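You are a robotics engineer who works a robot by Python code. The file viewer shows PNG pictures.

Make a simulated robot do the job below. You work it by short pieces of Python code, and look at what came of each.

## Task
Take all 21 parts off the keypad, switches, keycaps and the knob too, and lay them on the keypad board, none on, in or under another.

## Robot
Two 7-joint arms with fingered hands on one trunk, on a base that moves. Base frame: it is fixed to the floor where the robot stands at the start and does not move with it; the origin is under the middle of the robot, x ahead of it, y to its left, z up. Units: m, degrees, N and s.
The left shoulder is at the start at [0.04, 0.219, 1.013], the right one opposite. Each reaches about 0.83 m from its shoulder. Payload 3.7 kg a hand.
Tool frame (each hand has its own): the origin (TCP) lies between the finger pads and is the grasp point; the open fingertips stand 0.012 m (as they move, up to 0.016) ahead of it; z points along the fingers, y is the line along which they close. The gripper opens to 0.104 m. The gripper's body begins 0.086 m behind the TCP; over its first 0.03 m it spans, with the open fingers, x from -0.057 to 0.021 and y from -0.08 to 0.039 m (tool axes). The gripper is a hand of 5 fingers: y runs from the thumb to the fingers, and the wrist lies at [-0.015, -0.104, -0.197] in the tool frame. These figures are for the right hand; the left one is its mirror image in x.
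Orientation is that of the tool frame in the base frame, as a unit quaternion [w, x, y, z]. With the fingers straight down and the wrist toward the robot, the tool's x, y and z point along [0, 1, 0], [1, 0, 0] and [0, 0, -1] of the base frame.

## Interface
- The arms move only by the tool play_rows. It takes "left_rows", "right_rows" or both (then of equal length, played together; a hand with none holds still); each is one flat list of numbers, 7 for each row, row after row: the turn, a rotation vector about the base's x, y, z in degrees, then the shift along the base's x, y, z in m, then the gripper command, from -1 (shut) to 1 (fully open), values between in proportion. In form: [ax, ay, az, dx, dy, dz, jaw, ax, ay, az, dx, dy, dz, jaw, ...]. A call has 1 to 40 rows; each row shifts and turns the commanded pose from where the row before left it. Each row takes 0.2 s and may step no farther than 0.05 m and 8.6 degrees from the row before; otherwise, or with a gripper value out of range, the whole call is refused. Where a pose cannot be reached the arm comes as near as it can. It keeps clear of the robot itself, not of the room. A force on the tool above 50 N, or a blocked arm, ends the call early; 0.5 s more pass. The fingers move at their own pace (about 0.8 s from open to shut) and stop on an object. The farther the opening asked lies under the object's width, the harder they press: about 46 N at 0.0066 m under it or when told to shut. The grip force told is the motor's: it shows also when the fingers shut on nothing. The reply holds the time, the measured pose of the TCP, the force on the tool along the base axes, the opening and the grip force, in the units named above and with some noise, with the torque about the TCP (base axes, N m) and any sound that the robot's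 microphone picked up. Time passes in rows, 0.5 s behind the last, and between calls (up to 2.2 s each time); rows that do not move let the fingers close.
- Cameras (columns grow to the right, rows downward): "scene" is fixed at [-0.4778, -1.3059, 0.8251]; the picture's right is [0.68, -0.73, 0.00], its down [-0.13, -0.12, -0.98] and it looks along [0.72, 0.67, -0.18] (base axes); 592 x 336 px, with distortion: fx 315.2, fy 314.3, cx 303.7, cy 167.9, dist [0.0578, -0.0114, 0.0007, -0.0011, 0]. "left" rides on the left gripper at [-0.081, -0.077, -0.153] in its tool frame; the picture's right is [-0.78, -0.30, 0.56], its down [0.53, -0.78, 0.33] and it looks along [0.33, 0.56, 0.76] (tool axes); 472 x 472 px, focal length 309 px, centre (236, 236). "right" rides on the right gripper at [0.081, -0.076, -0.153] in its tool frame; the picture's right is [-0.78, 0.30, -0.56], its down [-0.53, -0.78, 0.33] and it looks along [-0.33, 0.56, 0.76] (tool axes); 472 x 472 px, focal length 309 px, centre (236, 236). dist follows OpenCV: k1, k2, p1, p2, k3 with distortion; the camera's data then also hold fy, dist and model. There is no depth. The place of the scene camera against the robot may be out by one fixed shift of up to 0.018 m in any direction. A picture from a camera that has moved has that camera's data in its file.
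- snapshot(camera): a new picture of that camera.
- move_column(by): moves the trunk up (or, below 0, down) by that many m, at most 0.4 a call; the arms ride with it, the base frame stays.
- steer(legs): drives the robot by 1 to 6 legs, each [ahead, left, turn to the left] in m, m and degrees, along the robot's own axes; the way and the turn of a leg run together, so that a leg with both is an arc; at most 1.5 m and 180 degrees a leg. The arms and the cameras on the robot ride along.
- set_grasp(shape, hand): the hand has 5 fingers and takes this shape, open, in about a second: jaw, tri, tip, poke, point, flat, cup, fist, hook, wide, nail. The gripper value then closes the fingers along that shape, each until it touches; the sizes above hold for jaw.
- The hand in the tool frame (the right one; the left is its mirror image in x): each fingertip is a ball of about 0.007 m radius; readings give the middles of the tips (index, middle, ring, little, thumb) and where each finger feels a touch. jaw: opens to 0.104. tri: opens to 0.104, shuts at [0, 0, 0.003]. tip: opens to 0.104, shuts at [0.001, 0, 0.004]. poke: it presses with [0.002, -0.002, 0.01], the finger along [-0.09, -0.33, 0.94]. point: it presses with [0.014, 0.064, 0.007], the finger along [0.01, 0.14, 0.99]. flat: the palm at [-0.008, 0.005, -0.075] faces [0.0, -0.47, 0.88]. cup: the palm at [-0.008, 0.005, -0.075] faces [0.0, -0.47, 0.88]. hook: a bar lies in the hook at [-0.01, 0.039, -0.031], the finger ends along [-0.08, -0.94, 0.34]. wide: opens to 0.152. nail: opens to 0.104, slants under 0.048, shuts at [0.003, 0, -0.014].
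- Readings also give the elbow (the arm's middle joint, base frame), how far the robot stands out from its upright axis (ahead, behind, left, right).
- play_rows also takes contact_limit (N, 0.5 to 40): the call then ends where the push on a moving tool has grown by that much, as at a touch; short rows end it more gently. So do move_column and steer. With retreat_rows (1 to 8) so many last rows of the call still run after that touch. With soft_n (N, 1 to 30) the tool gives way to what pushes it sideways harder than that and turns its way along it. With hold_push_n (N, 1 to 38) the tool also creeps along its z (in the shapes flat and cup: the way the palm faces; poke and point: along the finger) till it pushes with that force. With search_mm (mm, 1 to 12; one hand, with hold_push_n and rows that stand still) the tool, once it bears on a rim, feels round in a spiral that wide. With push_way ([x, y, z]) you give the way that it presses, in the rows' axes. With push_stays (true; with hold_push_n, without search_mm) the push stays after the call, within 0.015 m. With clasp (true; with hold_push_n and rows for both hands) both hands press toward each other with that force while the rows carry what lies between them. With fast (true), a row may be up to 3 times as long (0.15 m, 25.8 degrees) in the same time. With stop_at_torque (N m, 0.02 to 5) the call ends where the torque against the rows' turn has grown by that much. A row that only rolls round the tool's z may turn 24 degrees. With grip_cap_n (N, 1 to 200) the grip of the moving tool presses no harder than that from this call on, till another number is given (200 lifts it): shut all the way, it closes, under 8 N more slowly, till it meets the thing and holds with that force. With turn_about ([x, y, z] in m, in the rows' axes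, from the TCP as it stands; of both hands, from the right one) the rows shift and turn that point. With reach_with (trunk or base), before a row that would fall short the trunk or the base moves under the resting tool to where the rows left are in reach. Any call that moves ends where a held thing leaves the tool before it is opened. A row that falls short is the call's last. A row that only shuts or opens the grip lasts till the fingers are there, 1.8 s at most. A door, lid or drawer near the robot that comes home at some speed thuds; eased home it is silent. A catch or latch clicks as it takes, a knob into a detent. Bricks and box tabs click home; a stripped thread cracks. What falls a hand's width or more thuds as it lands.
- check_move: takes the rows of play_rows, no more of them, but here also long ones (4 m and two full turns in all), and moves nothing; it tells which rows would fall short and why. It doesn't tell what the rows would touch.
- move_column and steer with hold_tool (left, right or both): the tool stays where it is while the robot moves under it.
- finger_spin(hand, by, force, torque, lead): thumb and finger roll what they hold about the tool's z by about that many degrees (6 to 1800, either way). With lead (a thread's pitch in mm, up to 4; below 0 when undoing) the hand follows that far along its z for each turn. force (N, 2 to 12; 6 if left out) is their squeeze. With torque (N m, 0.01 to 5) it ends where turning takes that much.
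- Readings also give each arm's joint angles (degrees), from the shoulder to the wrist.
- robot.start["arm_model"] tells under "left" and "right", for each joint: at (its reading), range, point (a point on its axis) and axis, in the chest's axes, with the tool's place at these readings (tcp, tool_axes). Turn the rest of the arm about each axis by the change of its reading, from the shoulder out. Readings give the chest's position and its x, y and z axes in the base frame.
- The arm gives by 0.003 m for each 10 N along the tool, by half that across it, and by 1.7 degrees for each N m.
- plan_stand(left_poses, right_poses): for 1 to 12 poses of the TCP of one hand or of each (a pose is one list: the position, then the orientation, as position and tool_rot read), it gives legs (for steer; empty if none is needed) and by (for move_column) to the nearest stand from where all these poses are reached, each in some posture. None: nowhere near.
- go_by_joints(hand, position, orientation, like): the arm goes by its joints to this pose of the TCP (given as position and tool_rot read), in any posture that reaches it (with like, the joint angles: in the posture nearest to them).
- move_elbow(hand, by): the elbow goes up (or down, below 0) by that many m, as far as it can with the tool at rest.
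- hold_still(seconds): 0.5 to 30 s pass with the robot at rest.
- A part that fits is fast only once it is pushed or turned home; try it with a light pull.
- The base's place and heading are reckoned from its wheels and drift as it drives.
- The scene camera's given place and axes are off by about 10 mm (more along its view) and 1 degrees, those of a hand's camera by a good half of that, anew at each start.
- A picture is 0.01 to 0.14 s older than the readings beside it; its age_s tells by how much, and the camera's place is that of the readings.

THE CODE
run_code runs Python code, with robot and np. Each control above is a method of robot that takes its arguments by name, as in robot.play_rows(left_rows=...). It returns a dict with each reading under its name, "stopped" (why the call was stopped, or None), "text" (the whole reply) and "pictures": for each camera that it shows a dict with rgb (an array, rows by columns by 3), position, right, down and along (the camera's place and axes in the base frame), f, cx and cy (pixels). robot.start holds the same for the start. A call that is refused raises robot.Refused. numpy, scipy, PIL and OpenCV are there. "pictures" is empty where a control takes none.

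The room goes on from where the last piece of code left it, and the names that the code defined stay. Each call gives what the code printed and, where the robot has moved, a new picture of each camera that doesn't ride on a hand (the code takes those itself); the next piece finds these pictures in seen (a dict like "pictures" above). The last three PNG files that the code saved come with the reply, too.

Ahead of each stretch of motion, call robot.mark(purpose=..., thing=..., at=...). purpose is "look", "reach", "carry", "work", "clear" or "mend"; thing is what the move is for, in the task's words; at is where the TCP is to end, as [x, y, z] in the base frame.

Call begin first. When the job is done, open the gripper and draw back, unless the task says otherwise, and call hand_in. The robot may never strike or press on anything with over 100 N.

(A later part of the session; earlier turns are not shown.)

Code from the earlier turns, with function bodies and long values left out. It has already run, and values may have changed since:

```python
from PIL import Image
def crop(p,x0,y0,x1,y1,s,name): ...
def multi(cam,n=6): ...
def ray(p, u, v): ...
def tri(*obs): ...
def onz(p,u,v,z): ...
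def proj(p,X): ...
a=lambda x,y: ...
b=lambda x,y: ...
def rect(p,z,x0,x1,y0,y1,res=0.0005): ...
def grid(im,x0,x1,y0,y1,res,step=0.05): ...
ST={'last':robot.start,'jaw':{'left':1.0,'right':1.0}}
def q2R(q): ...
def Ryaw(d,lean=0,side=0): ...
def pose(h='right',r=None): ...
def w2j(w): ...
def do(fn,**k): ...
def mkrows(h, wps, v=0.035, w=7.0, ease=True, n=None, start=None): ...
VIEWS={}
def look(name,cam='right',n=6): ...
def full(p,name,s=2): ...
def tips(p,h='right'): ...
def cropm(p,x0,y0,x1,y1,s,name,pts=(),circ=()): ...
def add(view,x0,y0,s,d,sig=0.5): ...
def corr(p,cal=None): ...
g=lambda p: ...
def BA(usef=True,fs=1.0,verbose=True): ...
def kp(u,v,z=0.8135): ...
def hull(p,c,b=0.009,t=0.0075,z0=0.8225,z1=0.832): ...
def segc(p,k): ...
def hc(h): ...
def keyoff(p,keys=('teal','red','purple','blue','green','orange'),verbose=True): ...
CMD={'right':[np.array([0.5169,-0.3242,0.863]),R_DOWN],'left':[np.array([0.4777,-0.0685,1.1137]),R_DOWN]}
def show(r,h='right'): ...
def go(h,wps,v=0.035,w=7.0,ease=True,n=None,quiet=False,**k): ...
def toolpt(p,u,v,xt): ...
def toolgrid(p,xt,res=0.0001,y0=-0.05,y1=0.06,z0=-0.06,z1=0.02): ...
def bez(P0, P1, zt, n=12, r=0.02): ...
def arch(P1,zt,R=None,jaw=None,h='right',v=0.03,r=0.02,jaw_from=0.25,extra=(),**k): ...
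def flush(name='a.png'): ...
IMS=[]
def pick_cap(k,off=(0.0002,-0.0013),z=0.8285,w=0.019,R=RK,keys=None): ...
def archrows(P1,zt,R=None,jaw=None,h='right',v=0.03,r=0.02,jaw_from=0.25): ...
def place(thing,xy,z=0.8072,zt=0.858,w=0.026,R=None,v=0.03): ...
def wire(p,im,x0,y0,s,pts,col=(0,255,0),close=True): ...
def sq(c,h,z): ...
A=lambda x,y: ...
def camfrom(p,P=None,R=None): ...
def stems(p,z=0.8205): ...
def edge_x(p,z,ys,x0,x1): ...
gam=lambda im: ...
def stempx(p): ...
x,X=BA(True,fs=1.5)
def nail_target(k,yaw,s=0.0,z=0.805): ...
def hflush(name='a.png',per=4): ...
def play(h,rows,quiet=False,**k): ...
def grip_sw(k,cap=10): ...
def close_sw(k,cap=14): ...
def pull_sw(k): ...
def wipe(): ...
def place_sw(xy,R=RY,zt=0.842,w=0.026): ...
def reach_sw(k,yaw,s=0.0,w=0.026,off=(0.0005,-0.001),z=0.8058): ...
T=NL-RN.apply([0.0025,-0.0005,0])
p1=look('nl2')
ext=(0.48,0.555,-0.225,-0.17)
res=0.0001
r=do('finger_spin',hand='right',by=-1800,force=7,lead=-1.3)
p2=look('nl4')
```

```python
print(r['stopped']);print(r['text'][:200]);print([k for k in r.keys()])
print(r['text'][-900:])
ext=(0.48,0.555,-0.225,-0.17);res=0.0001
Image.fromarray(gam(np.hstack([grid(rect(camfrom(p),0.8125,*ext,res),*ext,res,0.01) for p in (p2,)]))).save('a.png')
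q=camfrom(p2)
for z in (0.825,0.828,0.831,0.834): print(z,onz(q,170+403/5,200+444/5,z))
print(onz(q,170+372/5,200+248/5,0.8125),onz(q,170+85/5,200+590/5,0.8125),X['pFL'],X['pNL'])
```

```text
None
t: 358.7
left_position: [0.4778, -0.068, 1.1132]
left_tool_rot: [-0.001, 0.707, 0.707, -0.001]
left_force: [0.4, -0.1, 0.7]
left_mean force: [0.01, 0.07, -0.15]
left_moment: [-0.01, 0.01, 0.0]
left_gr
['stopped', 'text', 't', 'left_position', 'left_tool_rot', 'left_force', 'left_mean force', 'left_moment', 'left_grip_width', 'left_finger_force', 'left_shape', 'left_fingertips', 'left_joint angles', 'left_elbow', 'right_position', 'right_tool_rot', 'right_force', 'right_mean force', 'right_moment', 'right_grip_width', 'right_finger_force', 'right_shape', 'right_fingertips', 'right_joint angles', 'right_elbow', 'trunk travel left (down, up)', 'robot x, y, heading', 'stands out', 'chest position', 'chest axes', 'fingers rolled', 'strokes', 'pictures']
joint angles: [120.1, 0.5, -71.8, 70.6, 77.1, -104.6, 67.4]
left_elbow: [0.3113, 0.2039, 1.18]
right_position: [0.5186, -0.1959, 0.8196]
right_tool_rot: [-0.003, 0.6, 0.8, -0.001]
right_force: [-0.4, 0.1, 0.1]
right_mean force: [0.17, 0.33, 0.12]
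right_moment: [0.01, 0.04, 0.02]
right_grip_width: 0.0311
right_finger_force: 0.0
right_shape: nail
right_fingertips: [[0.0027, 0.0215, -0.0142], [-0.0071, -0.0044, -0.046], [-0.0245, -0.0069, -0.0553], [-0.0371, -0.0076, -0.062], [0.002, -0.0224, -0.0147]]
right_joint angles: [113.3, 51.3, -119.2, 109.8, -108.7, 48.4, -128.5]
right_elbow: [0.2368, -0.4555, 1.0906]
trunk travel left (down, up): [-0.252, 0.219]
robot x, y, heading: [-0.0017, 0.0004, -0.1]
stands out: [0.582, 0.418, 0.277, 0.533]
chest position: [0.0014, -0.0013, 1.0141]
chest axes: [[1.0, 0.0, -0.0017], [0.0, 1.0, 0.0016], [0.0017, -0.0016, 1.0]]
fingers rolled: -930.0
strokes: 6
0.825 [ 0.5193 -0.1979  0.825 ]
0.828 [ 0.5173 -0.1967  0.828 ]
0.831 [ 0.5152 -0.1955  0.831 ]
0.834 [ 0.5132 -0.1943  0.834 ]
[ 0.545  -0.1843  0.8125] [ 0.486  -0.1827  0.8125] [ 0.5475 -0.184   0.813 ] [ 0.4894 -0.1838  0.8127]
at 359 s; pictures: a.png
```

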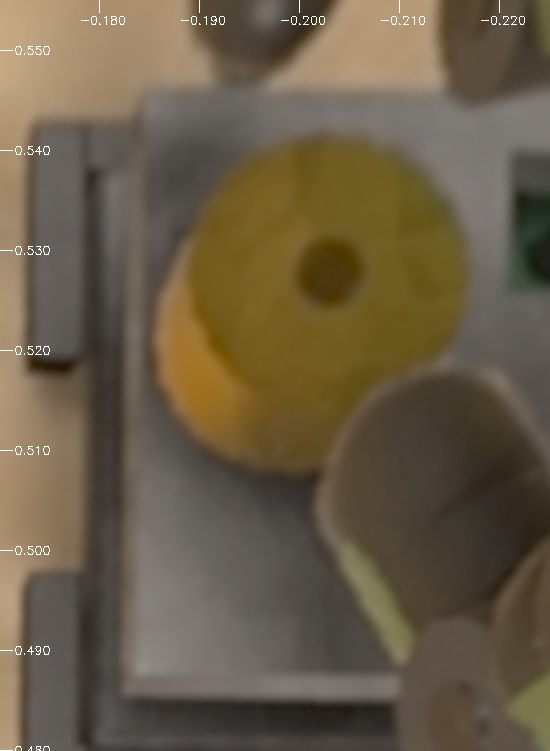

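```python
CMD['right']=[pose()[0].copy(),Ryaw(16.3)];ST['jaw']['right']=w2j(0.031)
r=go('right',[(np.r_[CMD['right'][0][:2]+[-0.0003,-0.001],0.8125],None,w2j(0.035))],v=0.004,ease=False,contact_limit=3)
r=do('finger_spin',hand='right',by=-1080,force=7,lead=-1.5);show(r);print(r['text'][-200:]);print(r['right_joint angles'],r['right_fingertips'])
p2=look('nl5')
Image.fromarray(gam(np.hstack([cropm(p,170,200,330,390,5,None) for p in (p2,)]))).save('a.png')
```

```text
t 359.5 P [ 0.5186 -0.1976  0.8129] err(mm) [ 0.3 -0.7  0.4] rot [ 0.2  0.3 16.4] F [0.3, -0.2, -0.9] w 0.0347 ff 0.0
t 389.8 P [ 0.52   -0.1964  0.8203] err(mm) [1.7 0.5 7.8] rot [ 0.   0.2 16.6] F [-0.3, 0.2, -0.4] w 0.0199 ff 7.0 STOP: it has come off its thread and is still held | right_touch: [[0.0006, 0.0123, -0.0099], None, None, None, [0.0007, -0.0133, -0.011]] | fingers rolled: -360.0 | strokes: 3
osition: [0.0014, -0.0013, 1.0141]
chest axes: [[1.0, 0.0, -0.0018], [0.0, 1.0, 0.0016], [0.0018, -0.0016, 1.0]]
fingers rolled: -360.0
strokes: 3
stopped: it has come off its thread and is still held
[115.1, 50.7, -121.5, 110.2, -108.5, 47.2, -127.8] [[0.0028, 0.0168, -0.0124], [-0.0091, -0.0027, -0.0592], [-0.0252, -0.0047, -0.0645], [-0.0361, -0.0054, -0.0714], [0.0015, -0.0172, -0.0152]]
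at 390 s; pictures: scene, a.png
```

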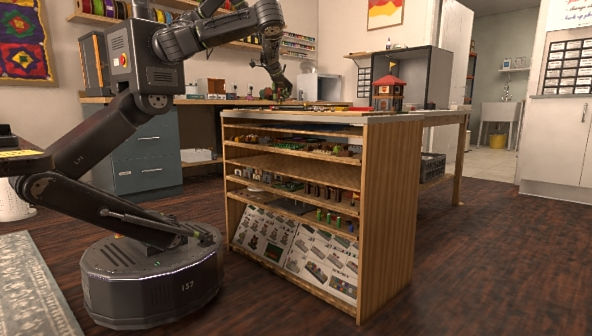

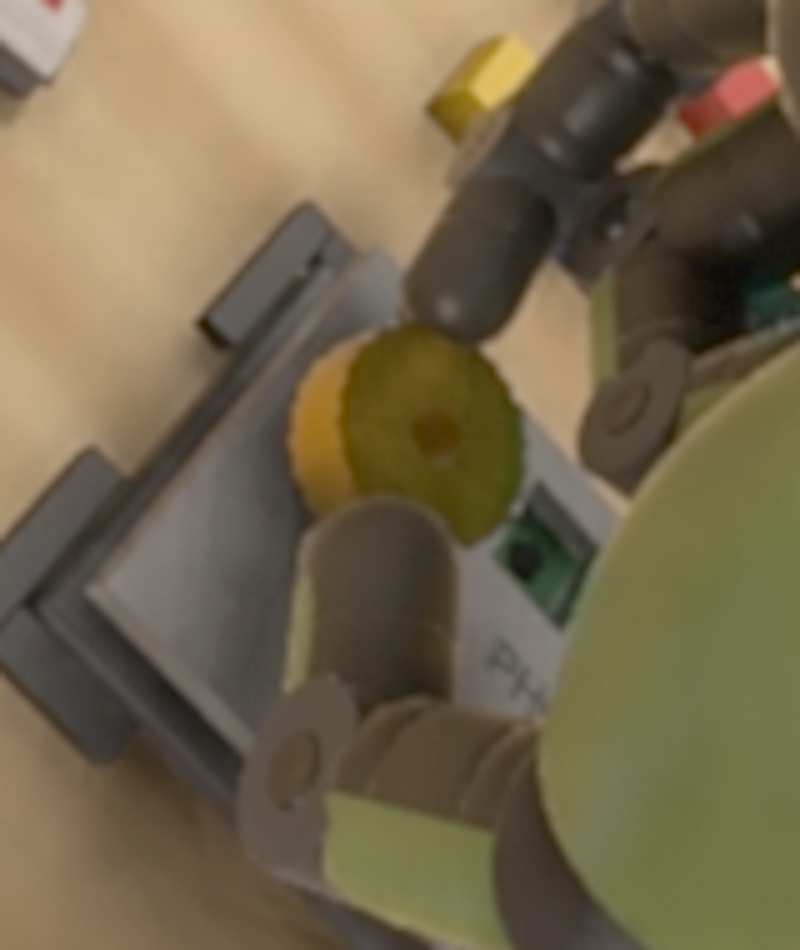

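```python
CMD['right']=[pose()[0]+[-0.0005,0,0],Ryaw(16.5)];ST['jaw']['right']=-1
robot.mark(purpose='carry',thing='thumb nut',at=[0.62,-0.138,0.789])
r=play('right',[0,0,0,0,0,0.003,-1,0,0,0,0,0,0.005,-1]+(lambda c:(CMD['right'].__setitem__(0,c+[0,0,0.008]),archrows([0.62,-0.138,0.797],0.84,R=Ryaw(0),v=0.026),CMD['right'].__setitem__(0,c))[1])(CMD['right'][0].copy()),grip_cap_n=8)
if not r['stopped']:
    r=go('right',[([0.62,-0.138,0.784],None,None)],v=0.002,ease=False,contact_limit=2.2)
    IMS.append(gam(cropm(look('nl6',n=2),170,210,330,380,3,None)))
hflush()
```

```text
t 392.4 P [ 0.6196 -0.1386  0.7968] err(mm) [-0.4 -0.6 -0.2] rot [0.2 0.  0.1] F [-0.8, 0.4, -0.6] w 0.0197 ff 8.1 | right_touch: [[-0.0003, 0.0117, -0.0106], None, None, None, [0.0011, -0.0136, -0.0109]]
t 394.1 P [ 0.6205 -0.1363  0.7911] err(mm) [0.5 1.7 0. ] rot [0.2 0.  0.1] F [0.9, -0.2, -0.2] w 0.0197 ff 8.2 STOP: stopped in row 6 (right hand): the force on the tool changed by as much as was asked; the commanded pose now l | right_touch: [[-0.0011, 0.0119, -0.0093], None, None, None, [0.0012, -0.013, -0.0108]]
at 394 s; pictures: scene, a.png
```

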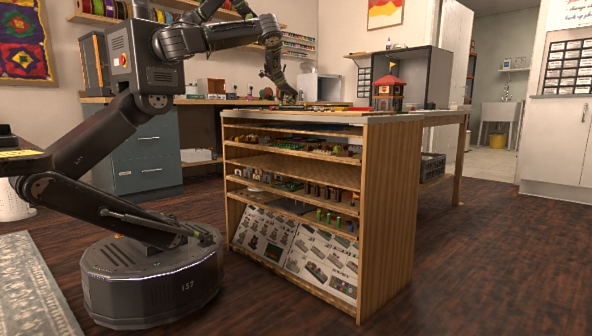

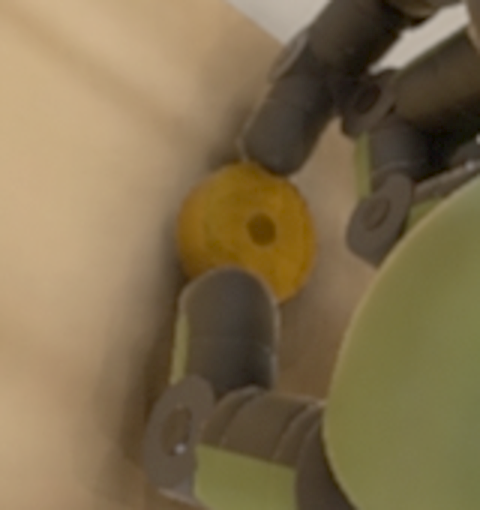

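```python
p=VIEWS['nl6'];q=camfrom(p);P,R=pose()
o,d=ray(q,170+262/3,210+229/3);o=R.inv().apply(o-P);d=R.inv().apply(d)
for xt_ in (0.0,0.001,0.002): print(o+d*(xt_-o[0])/d[0])
Image.fromarray(gam(cropm(p,215,245,295,325,10,None))).save('a.png')
r=go('right',[([0.62,-0.138,0.7885],None,None)],v=0.0013,ease=False,contact_limit=2.5)
```

```text
[ 0.     -0.0018 -0.015 ]
[ 0.001  -0.0027 -0.0167]
[ 0.002  -0.0037 -0.0183]
t 395.2 P [ 0.6204 -0.1368  0.7908] err(mm) [0.4 1.2 0. ] rot [0.2 0.  0.1] F [-0.6, 0.1, 1.9] w 0.02 ff 8.1 STOP: stopped in row 2 (right hand): the force on the tool changed by as much as was asked; the commanded pose now l | right_touch: [[-0.0003, 0.0127, -0.0106], None, None, None, [0.0007, -0.0129, -0.0097]]
at 395 s; pictures: scene, a.png
```

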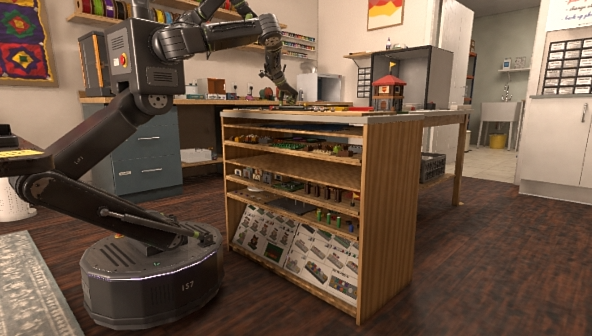

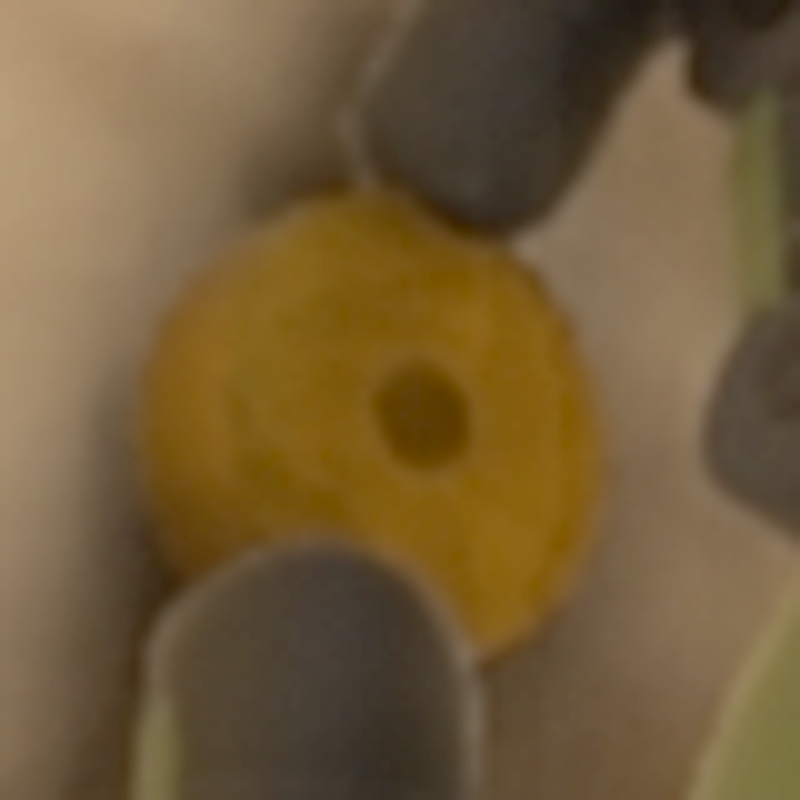

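```python
robot.mark(purpose='clear',thing='thumb nut',at=[0.62,-0.138,0.83])
r=play('right',[0,0,0,0,0,0.0005,w2j(0.035)])
NR=np.array([0.5167,-0.3634,0.8085]);OFFN=np.array([0.0018,-0.0006,0])
RN=Ryaw(-60);T=NR-RN.apply(OFFN)
robot.mark(purpose='reach',thing='thumb nut',at=[float(t) for t in T])
rows=archrows(np.r_[T[:2],0.827],0.845,R=RN,v=0.035)
c=robot.check_move(right_rows=rows);print(c['text'][:80])
if not r.get('right_touch') and 'every row' in c['text']:
    r=play('right',rows);print(r['right_joint angles'],r['right_fingertips'])
    p=look('nr1');q=camfrom(p,*CMD['right'])
    Image.fromarray(gam(cropm(q,150,210,320,420,5,None,pts=[np.r_[NR[:2],0.8253],[0.5168,-0.3256,0.8275]]))).save('a.png')
    for a_ in (75,80,85,90,95):
        c=robot.check_move(right_rows=[0,0,0,0,0,-0.018,-0.3]+[0,0,a_/10,0,0,0,-0.3]*10);print(a_,c['text'][:150].replace('\n',' '))
```

```text
t 396.5 P [ 0.6185 -0.1375  0.7898] err(mm) [-1.5  0.5 -1.5] rot [0.2 0.  0.1] F [-0.1, 0.2, -0.4] w 0.0357 ff 0.0
every row is in reach
right fingertips at the last pose, as now bent (base frame
t 399.8 P [ 0.5144 -0.3628  0.8252] err(mm) [-1.   2.  -1.8] rot [  0.3   0.4 -60. ] F [0.2, -0.4, -0.1] w 0.0358 ff 0.1
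[116.4, 52.6, -124.0, 102.5, -112.6, 85.5, -70.4] [[0.0019, 0.0244, -0.013], [-0.0089, -0.0036, -0.0471], [-0.0247, -0.0076, -0.0562], [-0.0354, -0.0077, -0.0618], [0.0021, -0.0256, -0.0154]]
75 every row is in reach right fingertips at the last pose, as now bent (base frame): [[0.537, -0.356, 0.822], [0.513, -0.374, 0.855], [0.514, -0.39, 0.8
80 every row is in reach right fingertips at the last pose, as now bent (base frame): [[0.536, -0.354, 0.822], [0.514, -0.374, 0.855], [0.517, -0.39, 0.8
85 right hand would fall short: row 11 (row 11: joint 7 at its end (1 is at the shoulder); short by 0.001 m and 6.0 degrees; another posture of the arm r
90 right hand would fall short: row 11 (row 11: joint 7 at its end (1 is at the shoulder); short by 0.002 m and 10.0 degrees; another posture of the arm 
95 right hand would fall short: row 10, 11 (row 10: joint 7 at its end (1 is at the shoulder); short by 0.002 m and 6.0 degrees; another posture of the a
at 400 s; pictures: scene, a.png
```

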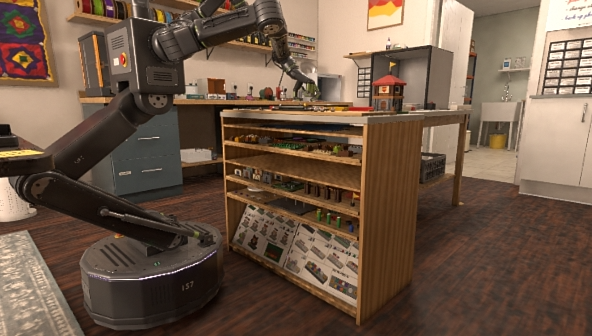

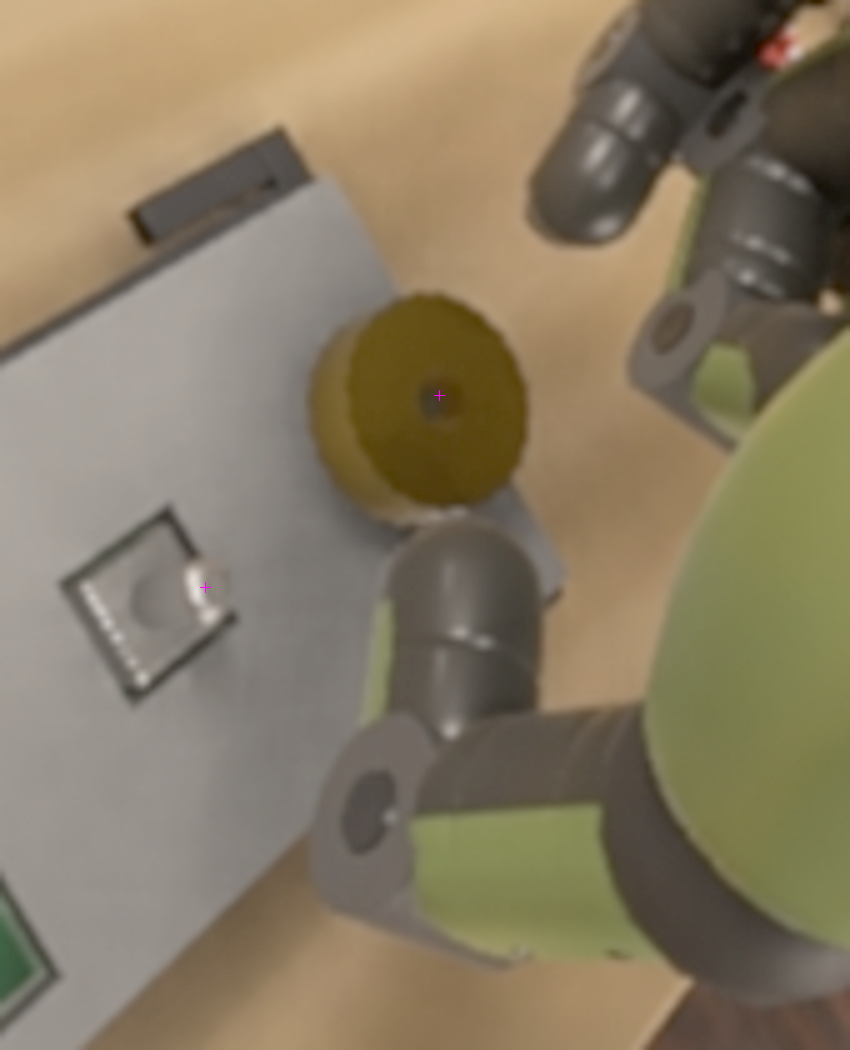

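```python
NRc=NR+np.array([0.0,-0.0002,0.0005])
def nutP(y,z): return np.r_[NRc[:2],z]-Ryaw(y).apply(OFFN)
def arc(y0,y1,z0,z1,n,j):
    t=np.linspace(0,1,n+1);t=0.5*t+0.5*(3*t**2-2*t**3);ys=y0+(y1-y0)*t;zs=z0+(z1-z0)*t;rows=[]
    for i in range(n): rows+=[0,0,ys[i+1]-ys[i]]+list(nutP(ys[i+1],zs[i+1])-nutP(ys[i],zs[i]))+[j]
    return [float(x) for x in rows]
ZN=0.809
r=go('right',[(nutP(-60,ZN),Ryaw(-60),None)],v=0.005,ease=False,contact_limit=3)
robot.mark(purpose='work',thing='thumb nut',at=[float(t) for t in nutP(16,0.816)])
r=play('right',[0,0,0,0,0,0,-1],grip_cap_n=9);print(r['right_fingertips'],r['right_moment'])
p1=look('nr2')
t=r.get('right_touch')
if t and t[0] and t[4]:
    r=play('right',arc(-60,16,ZN,ZN+0.0003,12,-1),stop_at_torque=0.5);ZN+=0.0003;print(r['right_fingertips'],r['right_moment'],r['right_joint angles'])
p2=look('nr3')
Image.fromarray(gam(np.hstack([cropm(p,170,200,330,390,4,None) for p in (p1,p2)]))).save('a.png')
```

```text
t 401.1 P [ 0.5137 -0.3637  0.8087] err(mm) [-1.7  1.3 -0.3] rot [  0.3   0.4 -59.7] F [0.4, 1.1, 0.0] w 0.0358 ff 0.0
t 402.4 P [ 0.5153 -0.3634  0.8086] err(mm) [-0.1  1.6 -0.4] rot [  0.3   0.3 -59.8] F [-0.8, -1.7, 0.3] w 0.0226 ff 8.9 | right_mean force: [0.52, -1.02, 0.12] | right_touch: [[0.0042, 0.012, -0.0143], None, None, None, [0.0042, -0.0134, -0.0159]]
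[[0.0029, 0.0169, -0.0135], [-0.0093, -0.0034, -0.0508], [-0.024, -0.0074, -0.0592], [-0.0362, -0.0079, -0.0647], [0.0023, -0.0189, -0.0154]] [0.06, 0.02, 0.0]
t 405.3 P [ 0.5187 -0.3662  0.8093] err(mm) [ 0.9 -1.   0. ] rot [-0.1 -0.4 16.1] F [2.9, -3.7, 1.8] w 0.02 ff 9.4 | right_touch: [[0.0021, 0.0134, -0.0106], None, None, None, [0.003, -0.0122, -0.0133]]
[[0.0031, 0.0173, -0.0129], [-0.009, -0.0016, -0.0586], [-0.0253, -0.0055, -0.0654], [-0.0366, -0.0063, -0.0707], [0.0022, -0.0184, -0.0154]] [0.06, 0.08, -0.03] [113.6, 71.7, -120.0, 100.1, -93.1, 44.8, -165.9]
at 405 s; pictures: scene, a.png
```

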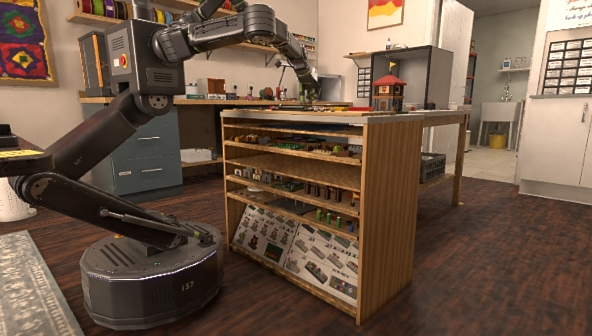

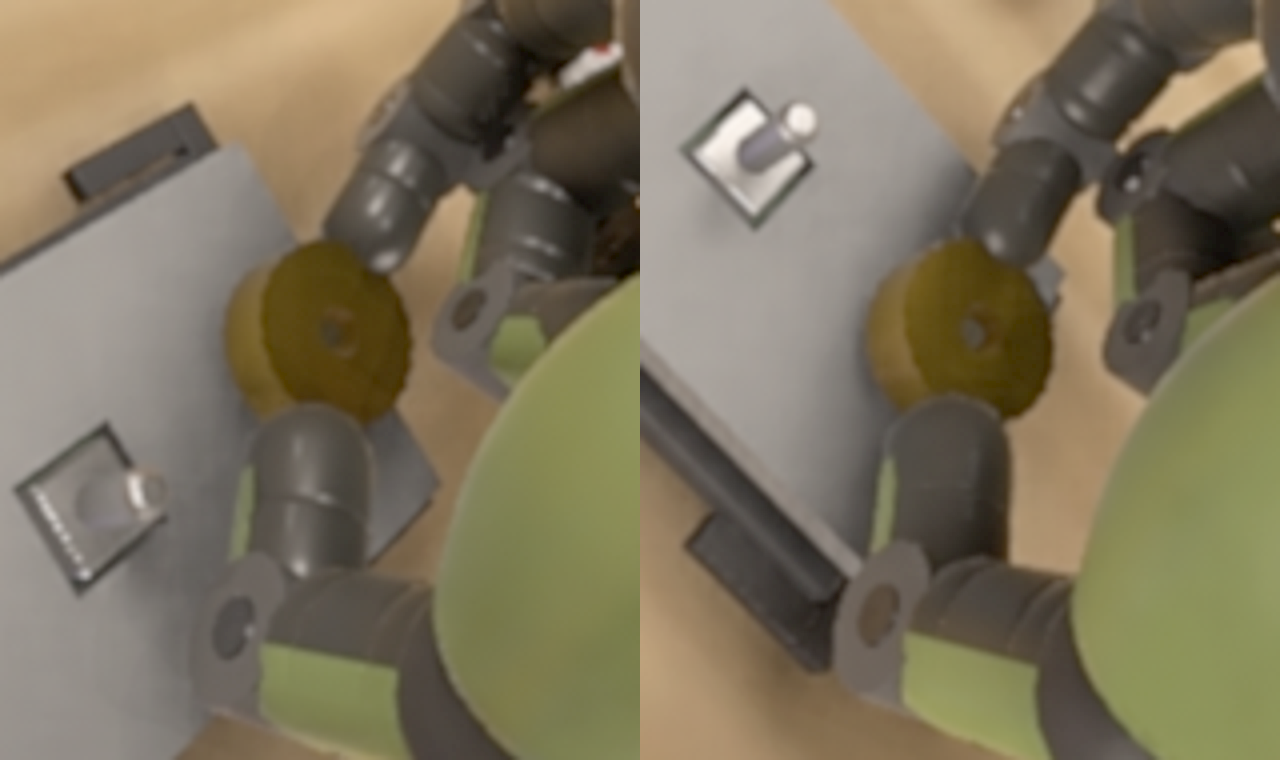

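```python
NRc=NRc+np.array([0.0008,-0.0007,0]);OFFN=np.array([0.0028,-0.0006,0]);JO=w2j(0.034);TURNED=76
def cycle(nb=7,nt=9,quiet=False):
    global ZN,TURNED
    d=nutP(16,ZN)-CMD['right'][0]
    back=arc(16,-60,ZN,ZN,nb,JO)
    for i in range(3):
        for k in range(3): back[7*i+3+k]+=float(d[k])/3
    rows=[0,0,0,0,0,0,JO]+back+[0,0,0,0,0,0,-1]+arc(-60,16,ZN,ZN+0.00032,nt,-1)
    r=play('right',rows,quiet=True);ZN+=0.00032;TURNED+=76
    t=r.get('right_touch') or [None]*5
    print(TURNED,'t',r['t'],'err',np.round((pose()[0]-CMD['right'][0])*1000,1),'F',r['right_force'],'Mz',r['right_moment'][2],'w',r['right_grip_width'],t[0],t[4],'j7',r['right_joint angles'][6],r['stopped'],r.get('heard'))
    return r['stopped'] is None and t[0] is not None and t[4] is not None and np.linalg.norm(r['right_force'])<8
try:
    ok=cycle()
except robot.Refused as e:
    print('refused',e);ok=cycle(12,12);NB=12
else: NB=7
for i in range(2):
    if ok: ok=cycle() if NB==7 else cycle(12,12)
p2=look('nr4')
Image.fromarray(gam(np.hstack([cropm(p,170,200,330,390,4,None) for p in (VIEWS['nr3'],p2)]))).save('a.png')
```

```text
152 t 411.1 err [ 0.4  0.  -1.6] F [2.1, -1.1, 0.3] Mz -0.01 w 0.0196 [0.0035, 0.0114, -0.0136] [0.0036, -0.0133, -0.0151] j7 -166.9 None None
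228 t 417.1 err [ 0.3  0.5 -1.9] F [3.3, -1.1, 1.3] Mz -0.01 w 0.0185 [0.0013, 0.012, -0.0105] [0.0015, -0.0126, -0.0129] j7 -166.6 None None
304 t 422.5 err [-0.3 -0.3 -1.3] F [1.0, -1.9, 1.0] Mz -0.02 w 0.018 [0.0041, 0.0121, -0.0137] [0.0042, -0.0129, -0.0133] j7 -166.8 None None
at 422 s; pictures: scene, a.png
```

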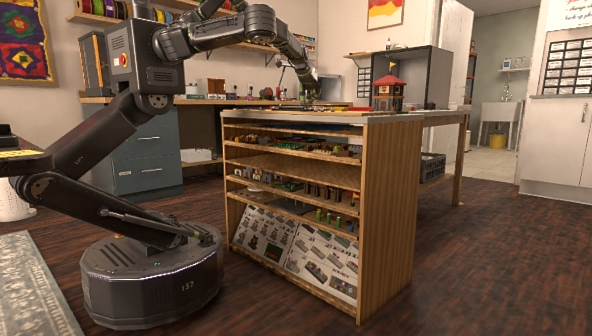

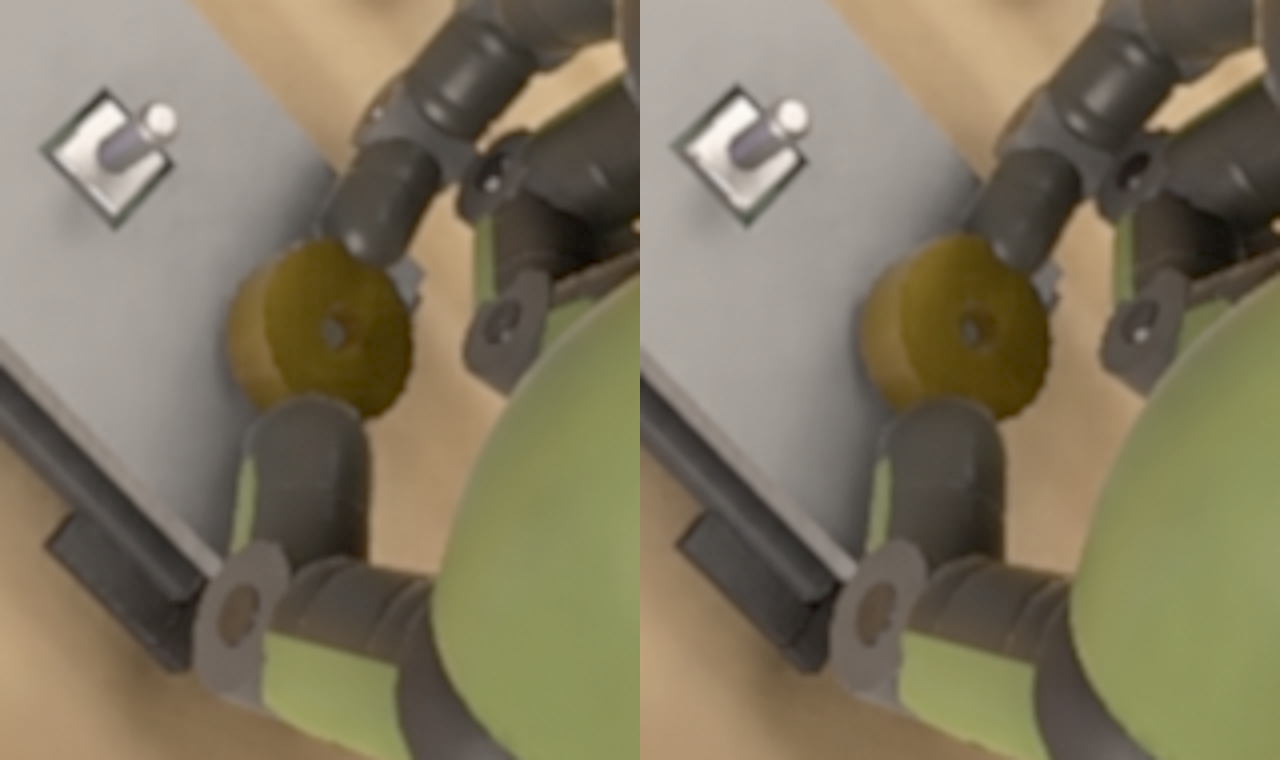

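```python
NRc=NRc+np.array([0.0006,-0.0003,0]);ZN0=ZN
for i in range(9):
    ok=cycle()
    if not ok: break
p2=look('nr5')
Image.fromarray(gam(np.hstack([cropm(p,170,200,330,390,4,None) for p in (VIEWS['nr4'],p2)]))).save('a.png')
```

```text
380 t 428.8 err [-1.3  0.2 -1.3] F [2.9, 0.0, 2.4] Mz 0.0 w 0.0184 [0.0032, 0.0119, -0.0135] [0.0023, -0.0133, -0.0131] j7 -166.8 None None
456 t 434.7 err [-0.9  0.3 -2.5] F [1.8, 0.9, -0.1] Mz -0.03 w 0.0202 [0.002, 0.0129, -0.0138] [0.003, -0.0129, -0.0154] j7 -167.0 None None
532 t 440.5 err [-0.7  0.4 -2.4] F [1.9, -1.9, 0.2] Mz -0.01 w 0.0178 [0.0039, 0.0125, -0.0127] [0.0048, -0.0128, -0.0153] j7 -166.6 None None
608 t 446.4 err [ 0.1  1.8 -2.4] F [-1.0, 0.7, 0.5] Mz 0.0 w 0.0186 [0.0027, 0.0125, -0.0147] [0.0022, -0.0125, -0.0147] j7 -166.6 None None
684 t 452.2 err [ 0.5  2.  -3.2] F [1.0, 1.0, -0.6] Mz -0.03 w 0.0194 [0.0019, 0.0113, -0.0129] [0.0028, -0.0131, -0.0155] j7 -166.5 None None
760 t 458.1 err [ 0.2  1.7 -3.5] F [2.4, -0.7, -0.4] Mz -0.05 w 0.0195 [0.0038, 0.0119, -0.0135] [0.0034, -0.0124, -0.0142] j7 -166.6 None None
836 t 464.0 err [-0.1  1.2 -4.3] F [0.2, 0.1, -0.6] Mz -0.01 w 0.0187 [0.0028, 0.0118, -0.0137] [0.0033, -0.0125, -0.0143] j7 -166.6 None None
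912 t 469.6 err [ 2.1  2.  -5.2] F [-0.6, 0.7, -0.2] Mz -0.07 w 0.0197 [0.002, 0.0108, -0.0135] [0.0029, -0.0123, -0.0156] j7 -166.4 None None
988 t 475.0 err [ 0.1  2.5 -4.6] F [0.5, 1.3, -0.1] Mz -0.01 w 0.0197 [0.0035, 0.0126, -0.0125] [0.0028, -0.013, -0.0152] j7 -167.2 None None
at 475 s; pictures: scene, a.png
```

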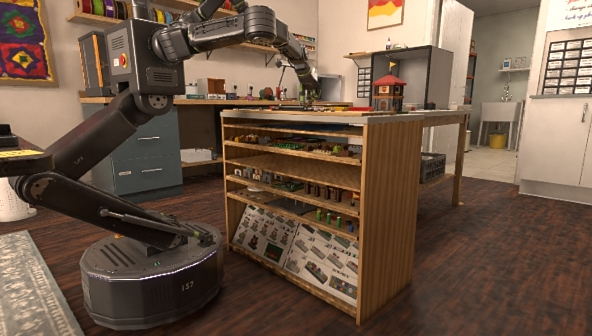

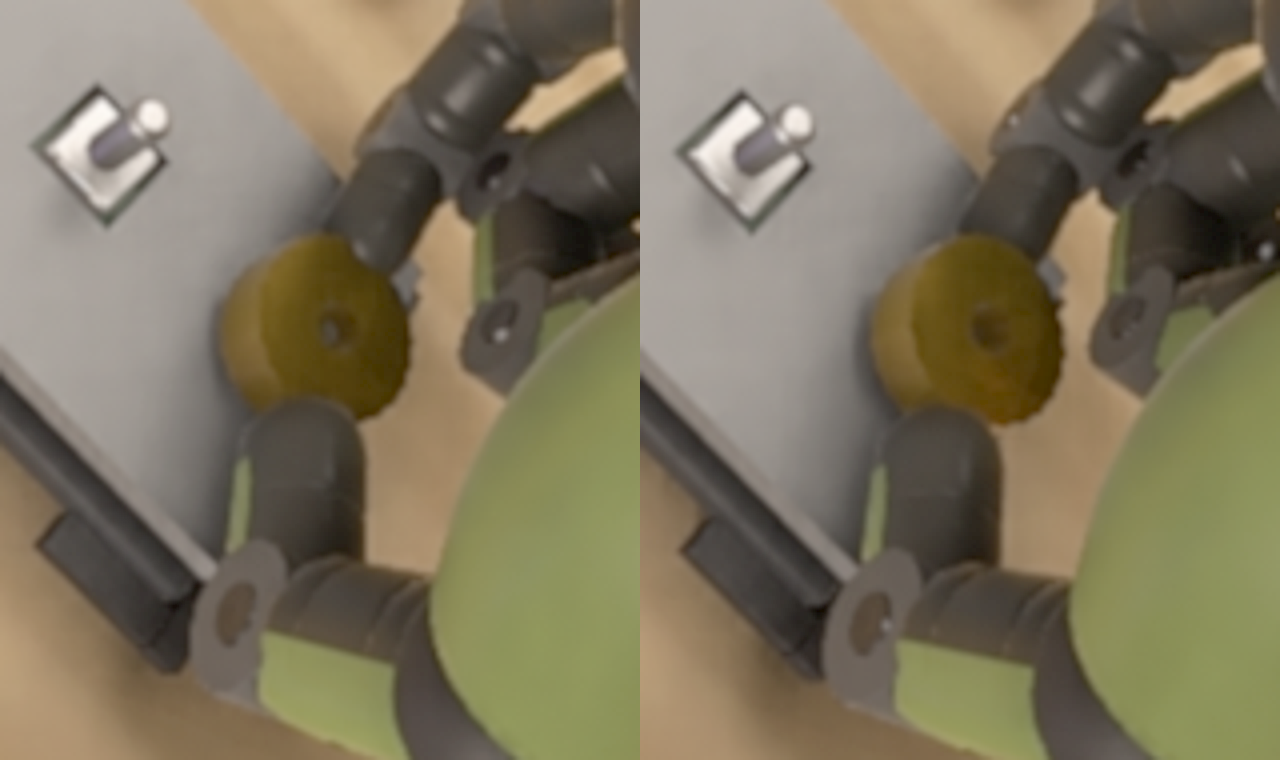

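```python
CMD['right'][0][2]-=0.0047;ZN-=0.0047
def cycle(dz=0.0,nb=7,nt=9):
    global ZN,TURNED
    rows=[0,0,0,0,0,0,JO]+([0,0,0,0,0,dz,JO] if dz else []);ZN+=dz
    rows+=arc(16,-60,ZN,ZN,nb,JO)+[0,0,0,0,0,0,-1]+arc(-60,16,ZN,ZN,nt,-1)
    r=play('right',rows,quiet=True);TURNED+=76
    t=r.get('right_touch') or [None]*5
    print(TURNED,'t',r['t'],'P',pose()[0],'err',np.round((pose()[0]-CMD['right'][0])*1000,1),'F',r['right_force'],'Mz',r['right_moment'][2],'w',r['right_grip_width'],t[0],t[4],r['stopped'],r.get('heard'))
    return r['stopped'] is None and t[0] is not None and t[4] is not None and np.linalg.norm(r['right_force'])<8
for dz in (0.003,0,0,0,0.0015,0,0):
    ok=cycle(dz)
    if not ok: break
p2=look('nr6')
Image.fromarray(gam(np.hstack([cropm(p,170,200,330,390,4,None) for p in (VIEWS['nr5'],p2)]))).save('a.png')
```

```text
1064 t 481.0 P [ 0.5198 -0.3657  0.8113] err [ 0.4  1.4 -0.1] F [-0.3, -2.6, 1.2] Mz -0.06 w 0.0191 [0.0046, 0.0119, -0.013] [0.003, -0.0133, -0.0148] None None
1140 t 486.8 P [ 0.5198 -0.3655  0.8115] err [0.4 1.6 0.1] F [-1.0, 0.0, 0.4] Mz -0.03 w 0.0193 [0.0017, 0.012, -0.0103] [0.0016, -0.0131, -0.0124] None None
1216 t 492.7 P [ 0.5192 -0.3636  0.8115] err [-0.2  3.5  0.1] F [0.2, 1.3, 2.2] Mz 0.0 w 0.0191 [0.0025, 0.0119, -0.0136] [0.0031, -0.0127, -0.0155] None None
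1292 t 498.9 P [ 0.519  -0.3638  0.8115] err [-0.4  3.3  0.1] F [-1.3, 0.9, -0.2] Mz -0.05 w 0.0186 [0.0028, 0.0122, -0.0127] [0.0021, -0.0132, -0.0144] None None
1368 t 505.0 P [ 0.5192 -0.363   0.813 ] err [-0.2  4.1  0.1] F [-1.2, 0.3, 0.6] Mz 0.0 w 0.0191 [0.0022, 0.0114, -0.0111] [0.0017, -0.0125, -0.0131] None None
1444 t 510.8 P [ 0.5198 -0.3646  0.8131] err [0.4 2.5 0.2] F [-0.4, -0.4, 1.0] Mz -0.04 w 0.0192 [0.0033, 0.0116, -0.0123] [0.0037, -0.0132, -0.014] None None
1520 t 516.4 P [ 0.5191 -0.364   0.812 ] err [-0.3  3.1 -0.9] F [-0.4, 0.1, -0.5] Mz -0.05 w 0.0173 [0.0032, 0.0116, -0.0133] [0.0025, -0.0126, -0.0146] None None
at 516 s; pictures: scene, a.png
```

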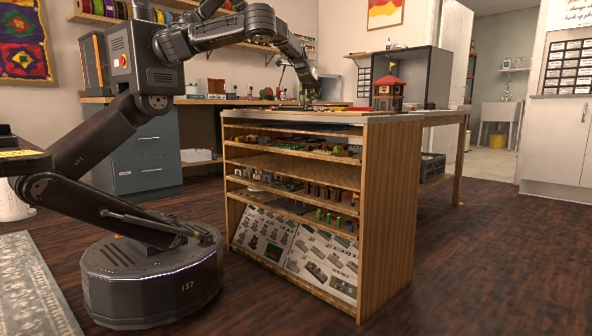

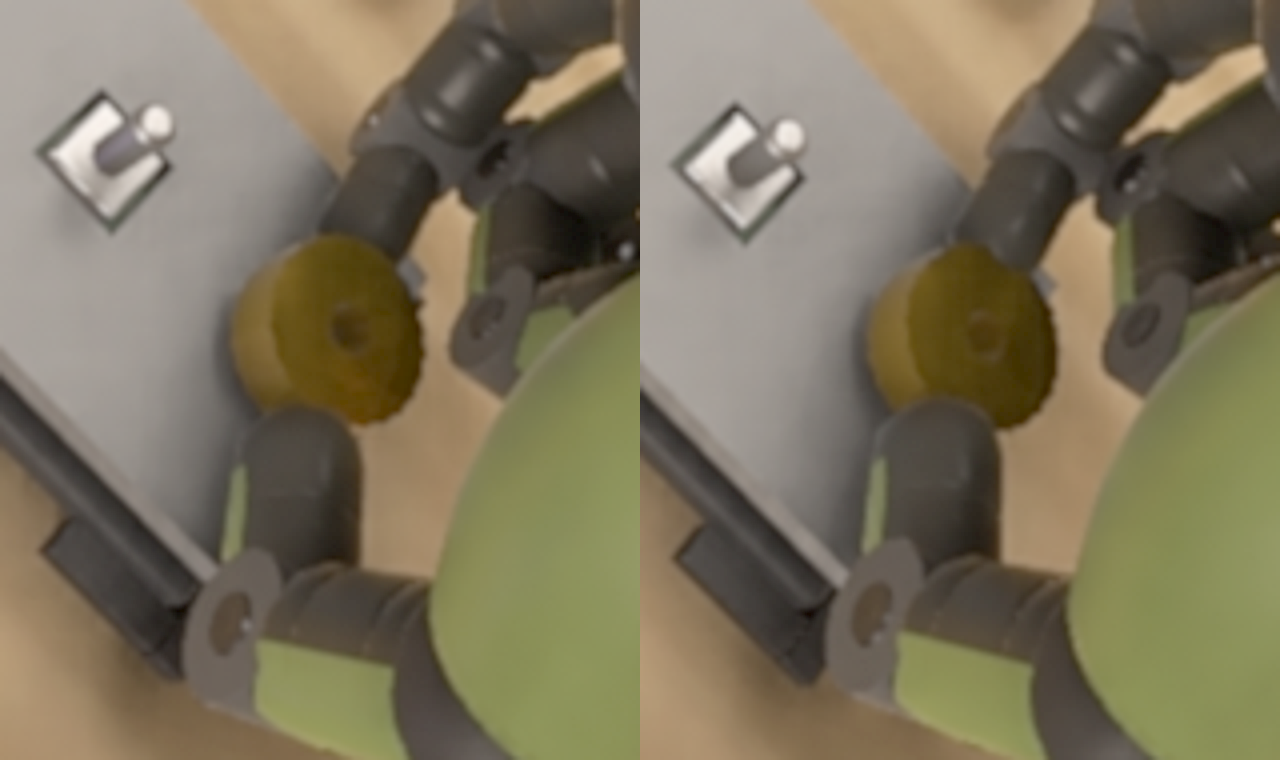

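```python
CMD['right'][0][1]+=0.003
ok=cycle() and cycle()
r=play('right',[0,0,0,0,0,0.002,-1]*3,contact_limit=3)
p2=look('nr7')
Image.fromarray(gam(np.hstack([cropm(p,170,200,330,390,4,None) for p in (VIEWS['nr6'],p2)]))).save('a.png')
```

```text
1596 t 521.8 P [ 0.5192 -0.3642  0.8121] err [-0.2 -0.1 -0.8] F [0.1, 0.8, 1.1] Mz -0.01 w 0.0183 [0.0028, 0.0116, -0.0133] [0.0029, -0.0132, -0.013] None None
1672 t 527.3 P [ 0.5189 -0.3639  0.8123] err [-0.5  0.2 -0.6] F [-3.3, -0.2, 0.8] Mz 0.02 w 0.0188 [0.0029, 0.0123, -0.0126] [0.0002, -0.0129, -0.011] None None
t 528.3 P [ 0.5198 -0.364   0.8183] err(mm) [ 0.4  0.1 -0.6] rot [ 0.1  0.1 16.3] F [-0.4, -0.3, -0.1] w 0.0189 ff 8.8 | right_touch: [[0.0027, 0.0125, -0.0124], None, None, None, [0.0026, -0.014, -0.0124]]
at 528 s; pictures: scene, a.png
```

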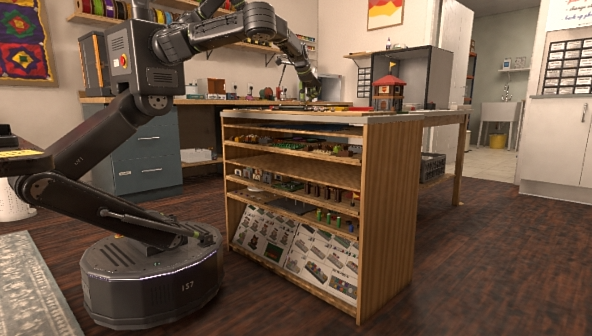

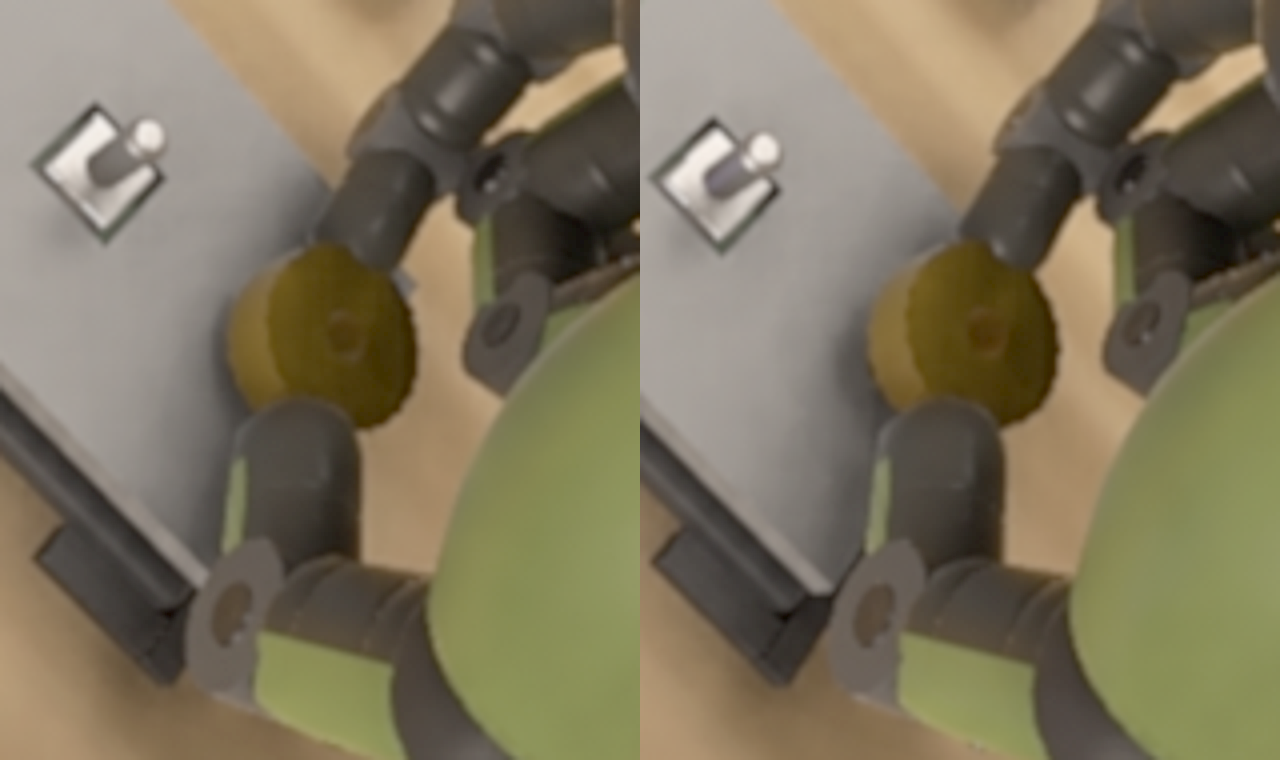

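```python
robot.mark(purpose='carry',thing='thumb nut',at=[0.62,-0.392,0.787])
c0=CMD['right'][0].copy();CMD['right'][0]=c0+[0,0,0.006];rows=[0,0,0,0,0,0.006,-1]+archrows([0.62,-0.392,0.794],0.838,R=Ryaw(-8),v=0.026);CMD['right'][0]=c0
c=robot.check_move(right_rows=rows);print(c['text'][:100])
r=play('right',rows)
if not r['stopped']:
    r=go('right',[([0.62,-0.392,0.783],None,None)],v=0.002,ease=False,contact_limit=2.5)
    IMS.append(gam(cropm(look('nr8',n=2),170,210,330,380,3,None)))
    if pose()[0][2]<0.790:
        robot.mark(purpose='clear',thing='thumb nut',at=[0.62,-0.392,0.83])
        r=play('right',[0,0,0,0,0,0.0005,w2j(0.035)])
        IMS.append(gam(cropm(look('nr9',n=2),170,210,330,380,3,None)))
hflush()
Image.fromarray(gam(cropm(VIEWS['nl1'],170,220,270,380,7,None))).save('b.png')
Image.fromarray(gam(cropm(VIEWS['nr7'],60,230,240,400,6,None))).save('c.png')
```

```text
every row is in reach
right fingertips at the last pose, as now bent (base frame): [[0.637, -0.391, 
t 530.8 P [ 0.6196 -0.3912  0.7926] err(mm) [-0.4  0.8 -1.4] rot [-0.2  0.3 -7.7] F [0.2, 0.3, -0.9] w 0.0189 ff 8.7 | right_touch: [[0.0039, 0.0113, -0.0133], None, None, None, [0.0011, -0.0129, -0.013]]
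t 532.5 P [ 0.6207 -0.3914  0.788 ] err(mm) [0.7 0.6 0. ] rot [ 0.   0.3 -7.7] F [-0.2, 0.2, 1.0] w 0.019 ff 9.6 STOP: stopped in row 6 (right hand): the force on the tool changed by as much as was asked; the commanded pose now l | right_touch: [[0.0031, 0.012, -0.013], None, None, None, [0.001, -0.0121, -0.013]]
t 533.8 P [ 0.6214 -0.391   0.7888] err(mm) [1.4 1.  0.3] rot [ 0.   0.3 -7.7] F [0.3, 0.1, -0.4] w 0.036 ff 0.0
at 534 s; pictures: scene, a.png, b.png, c.png
```

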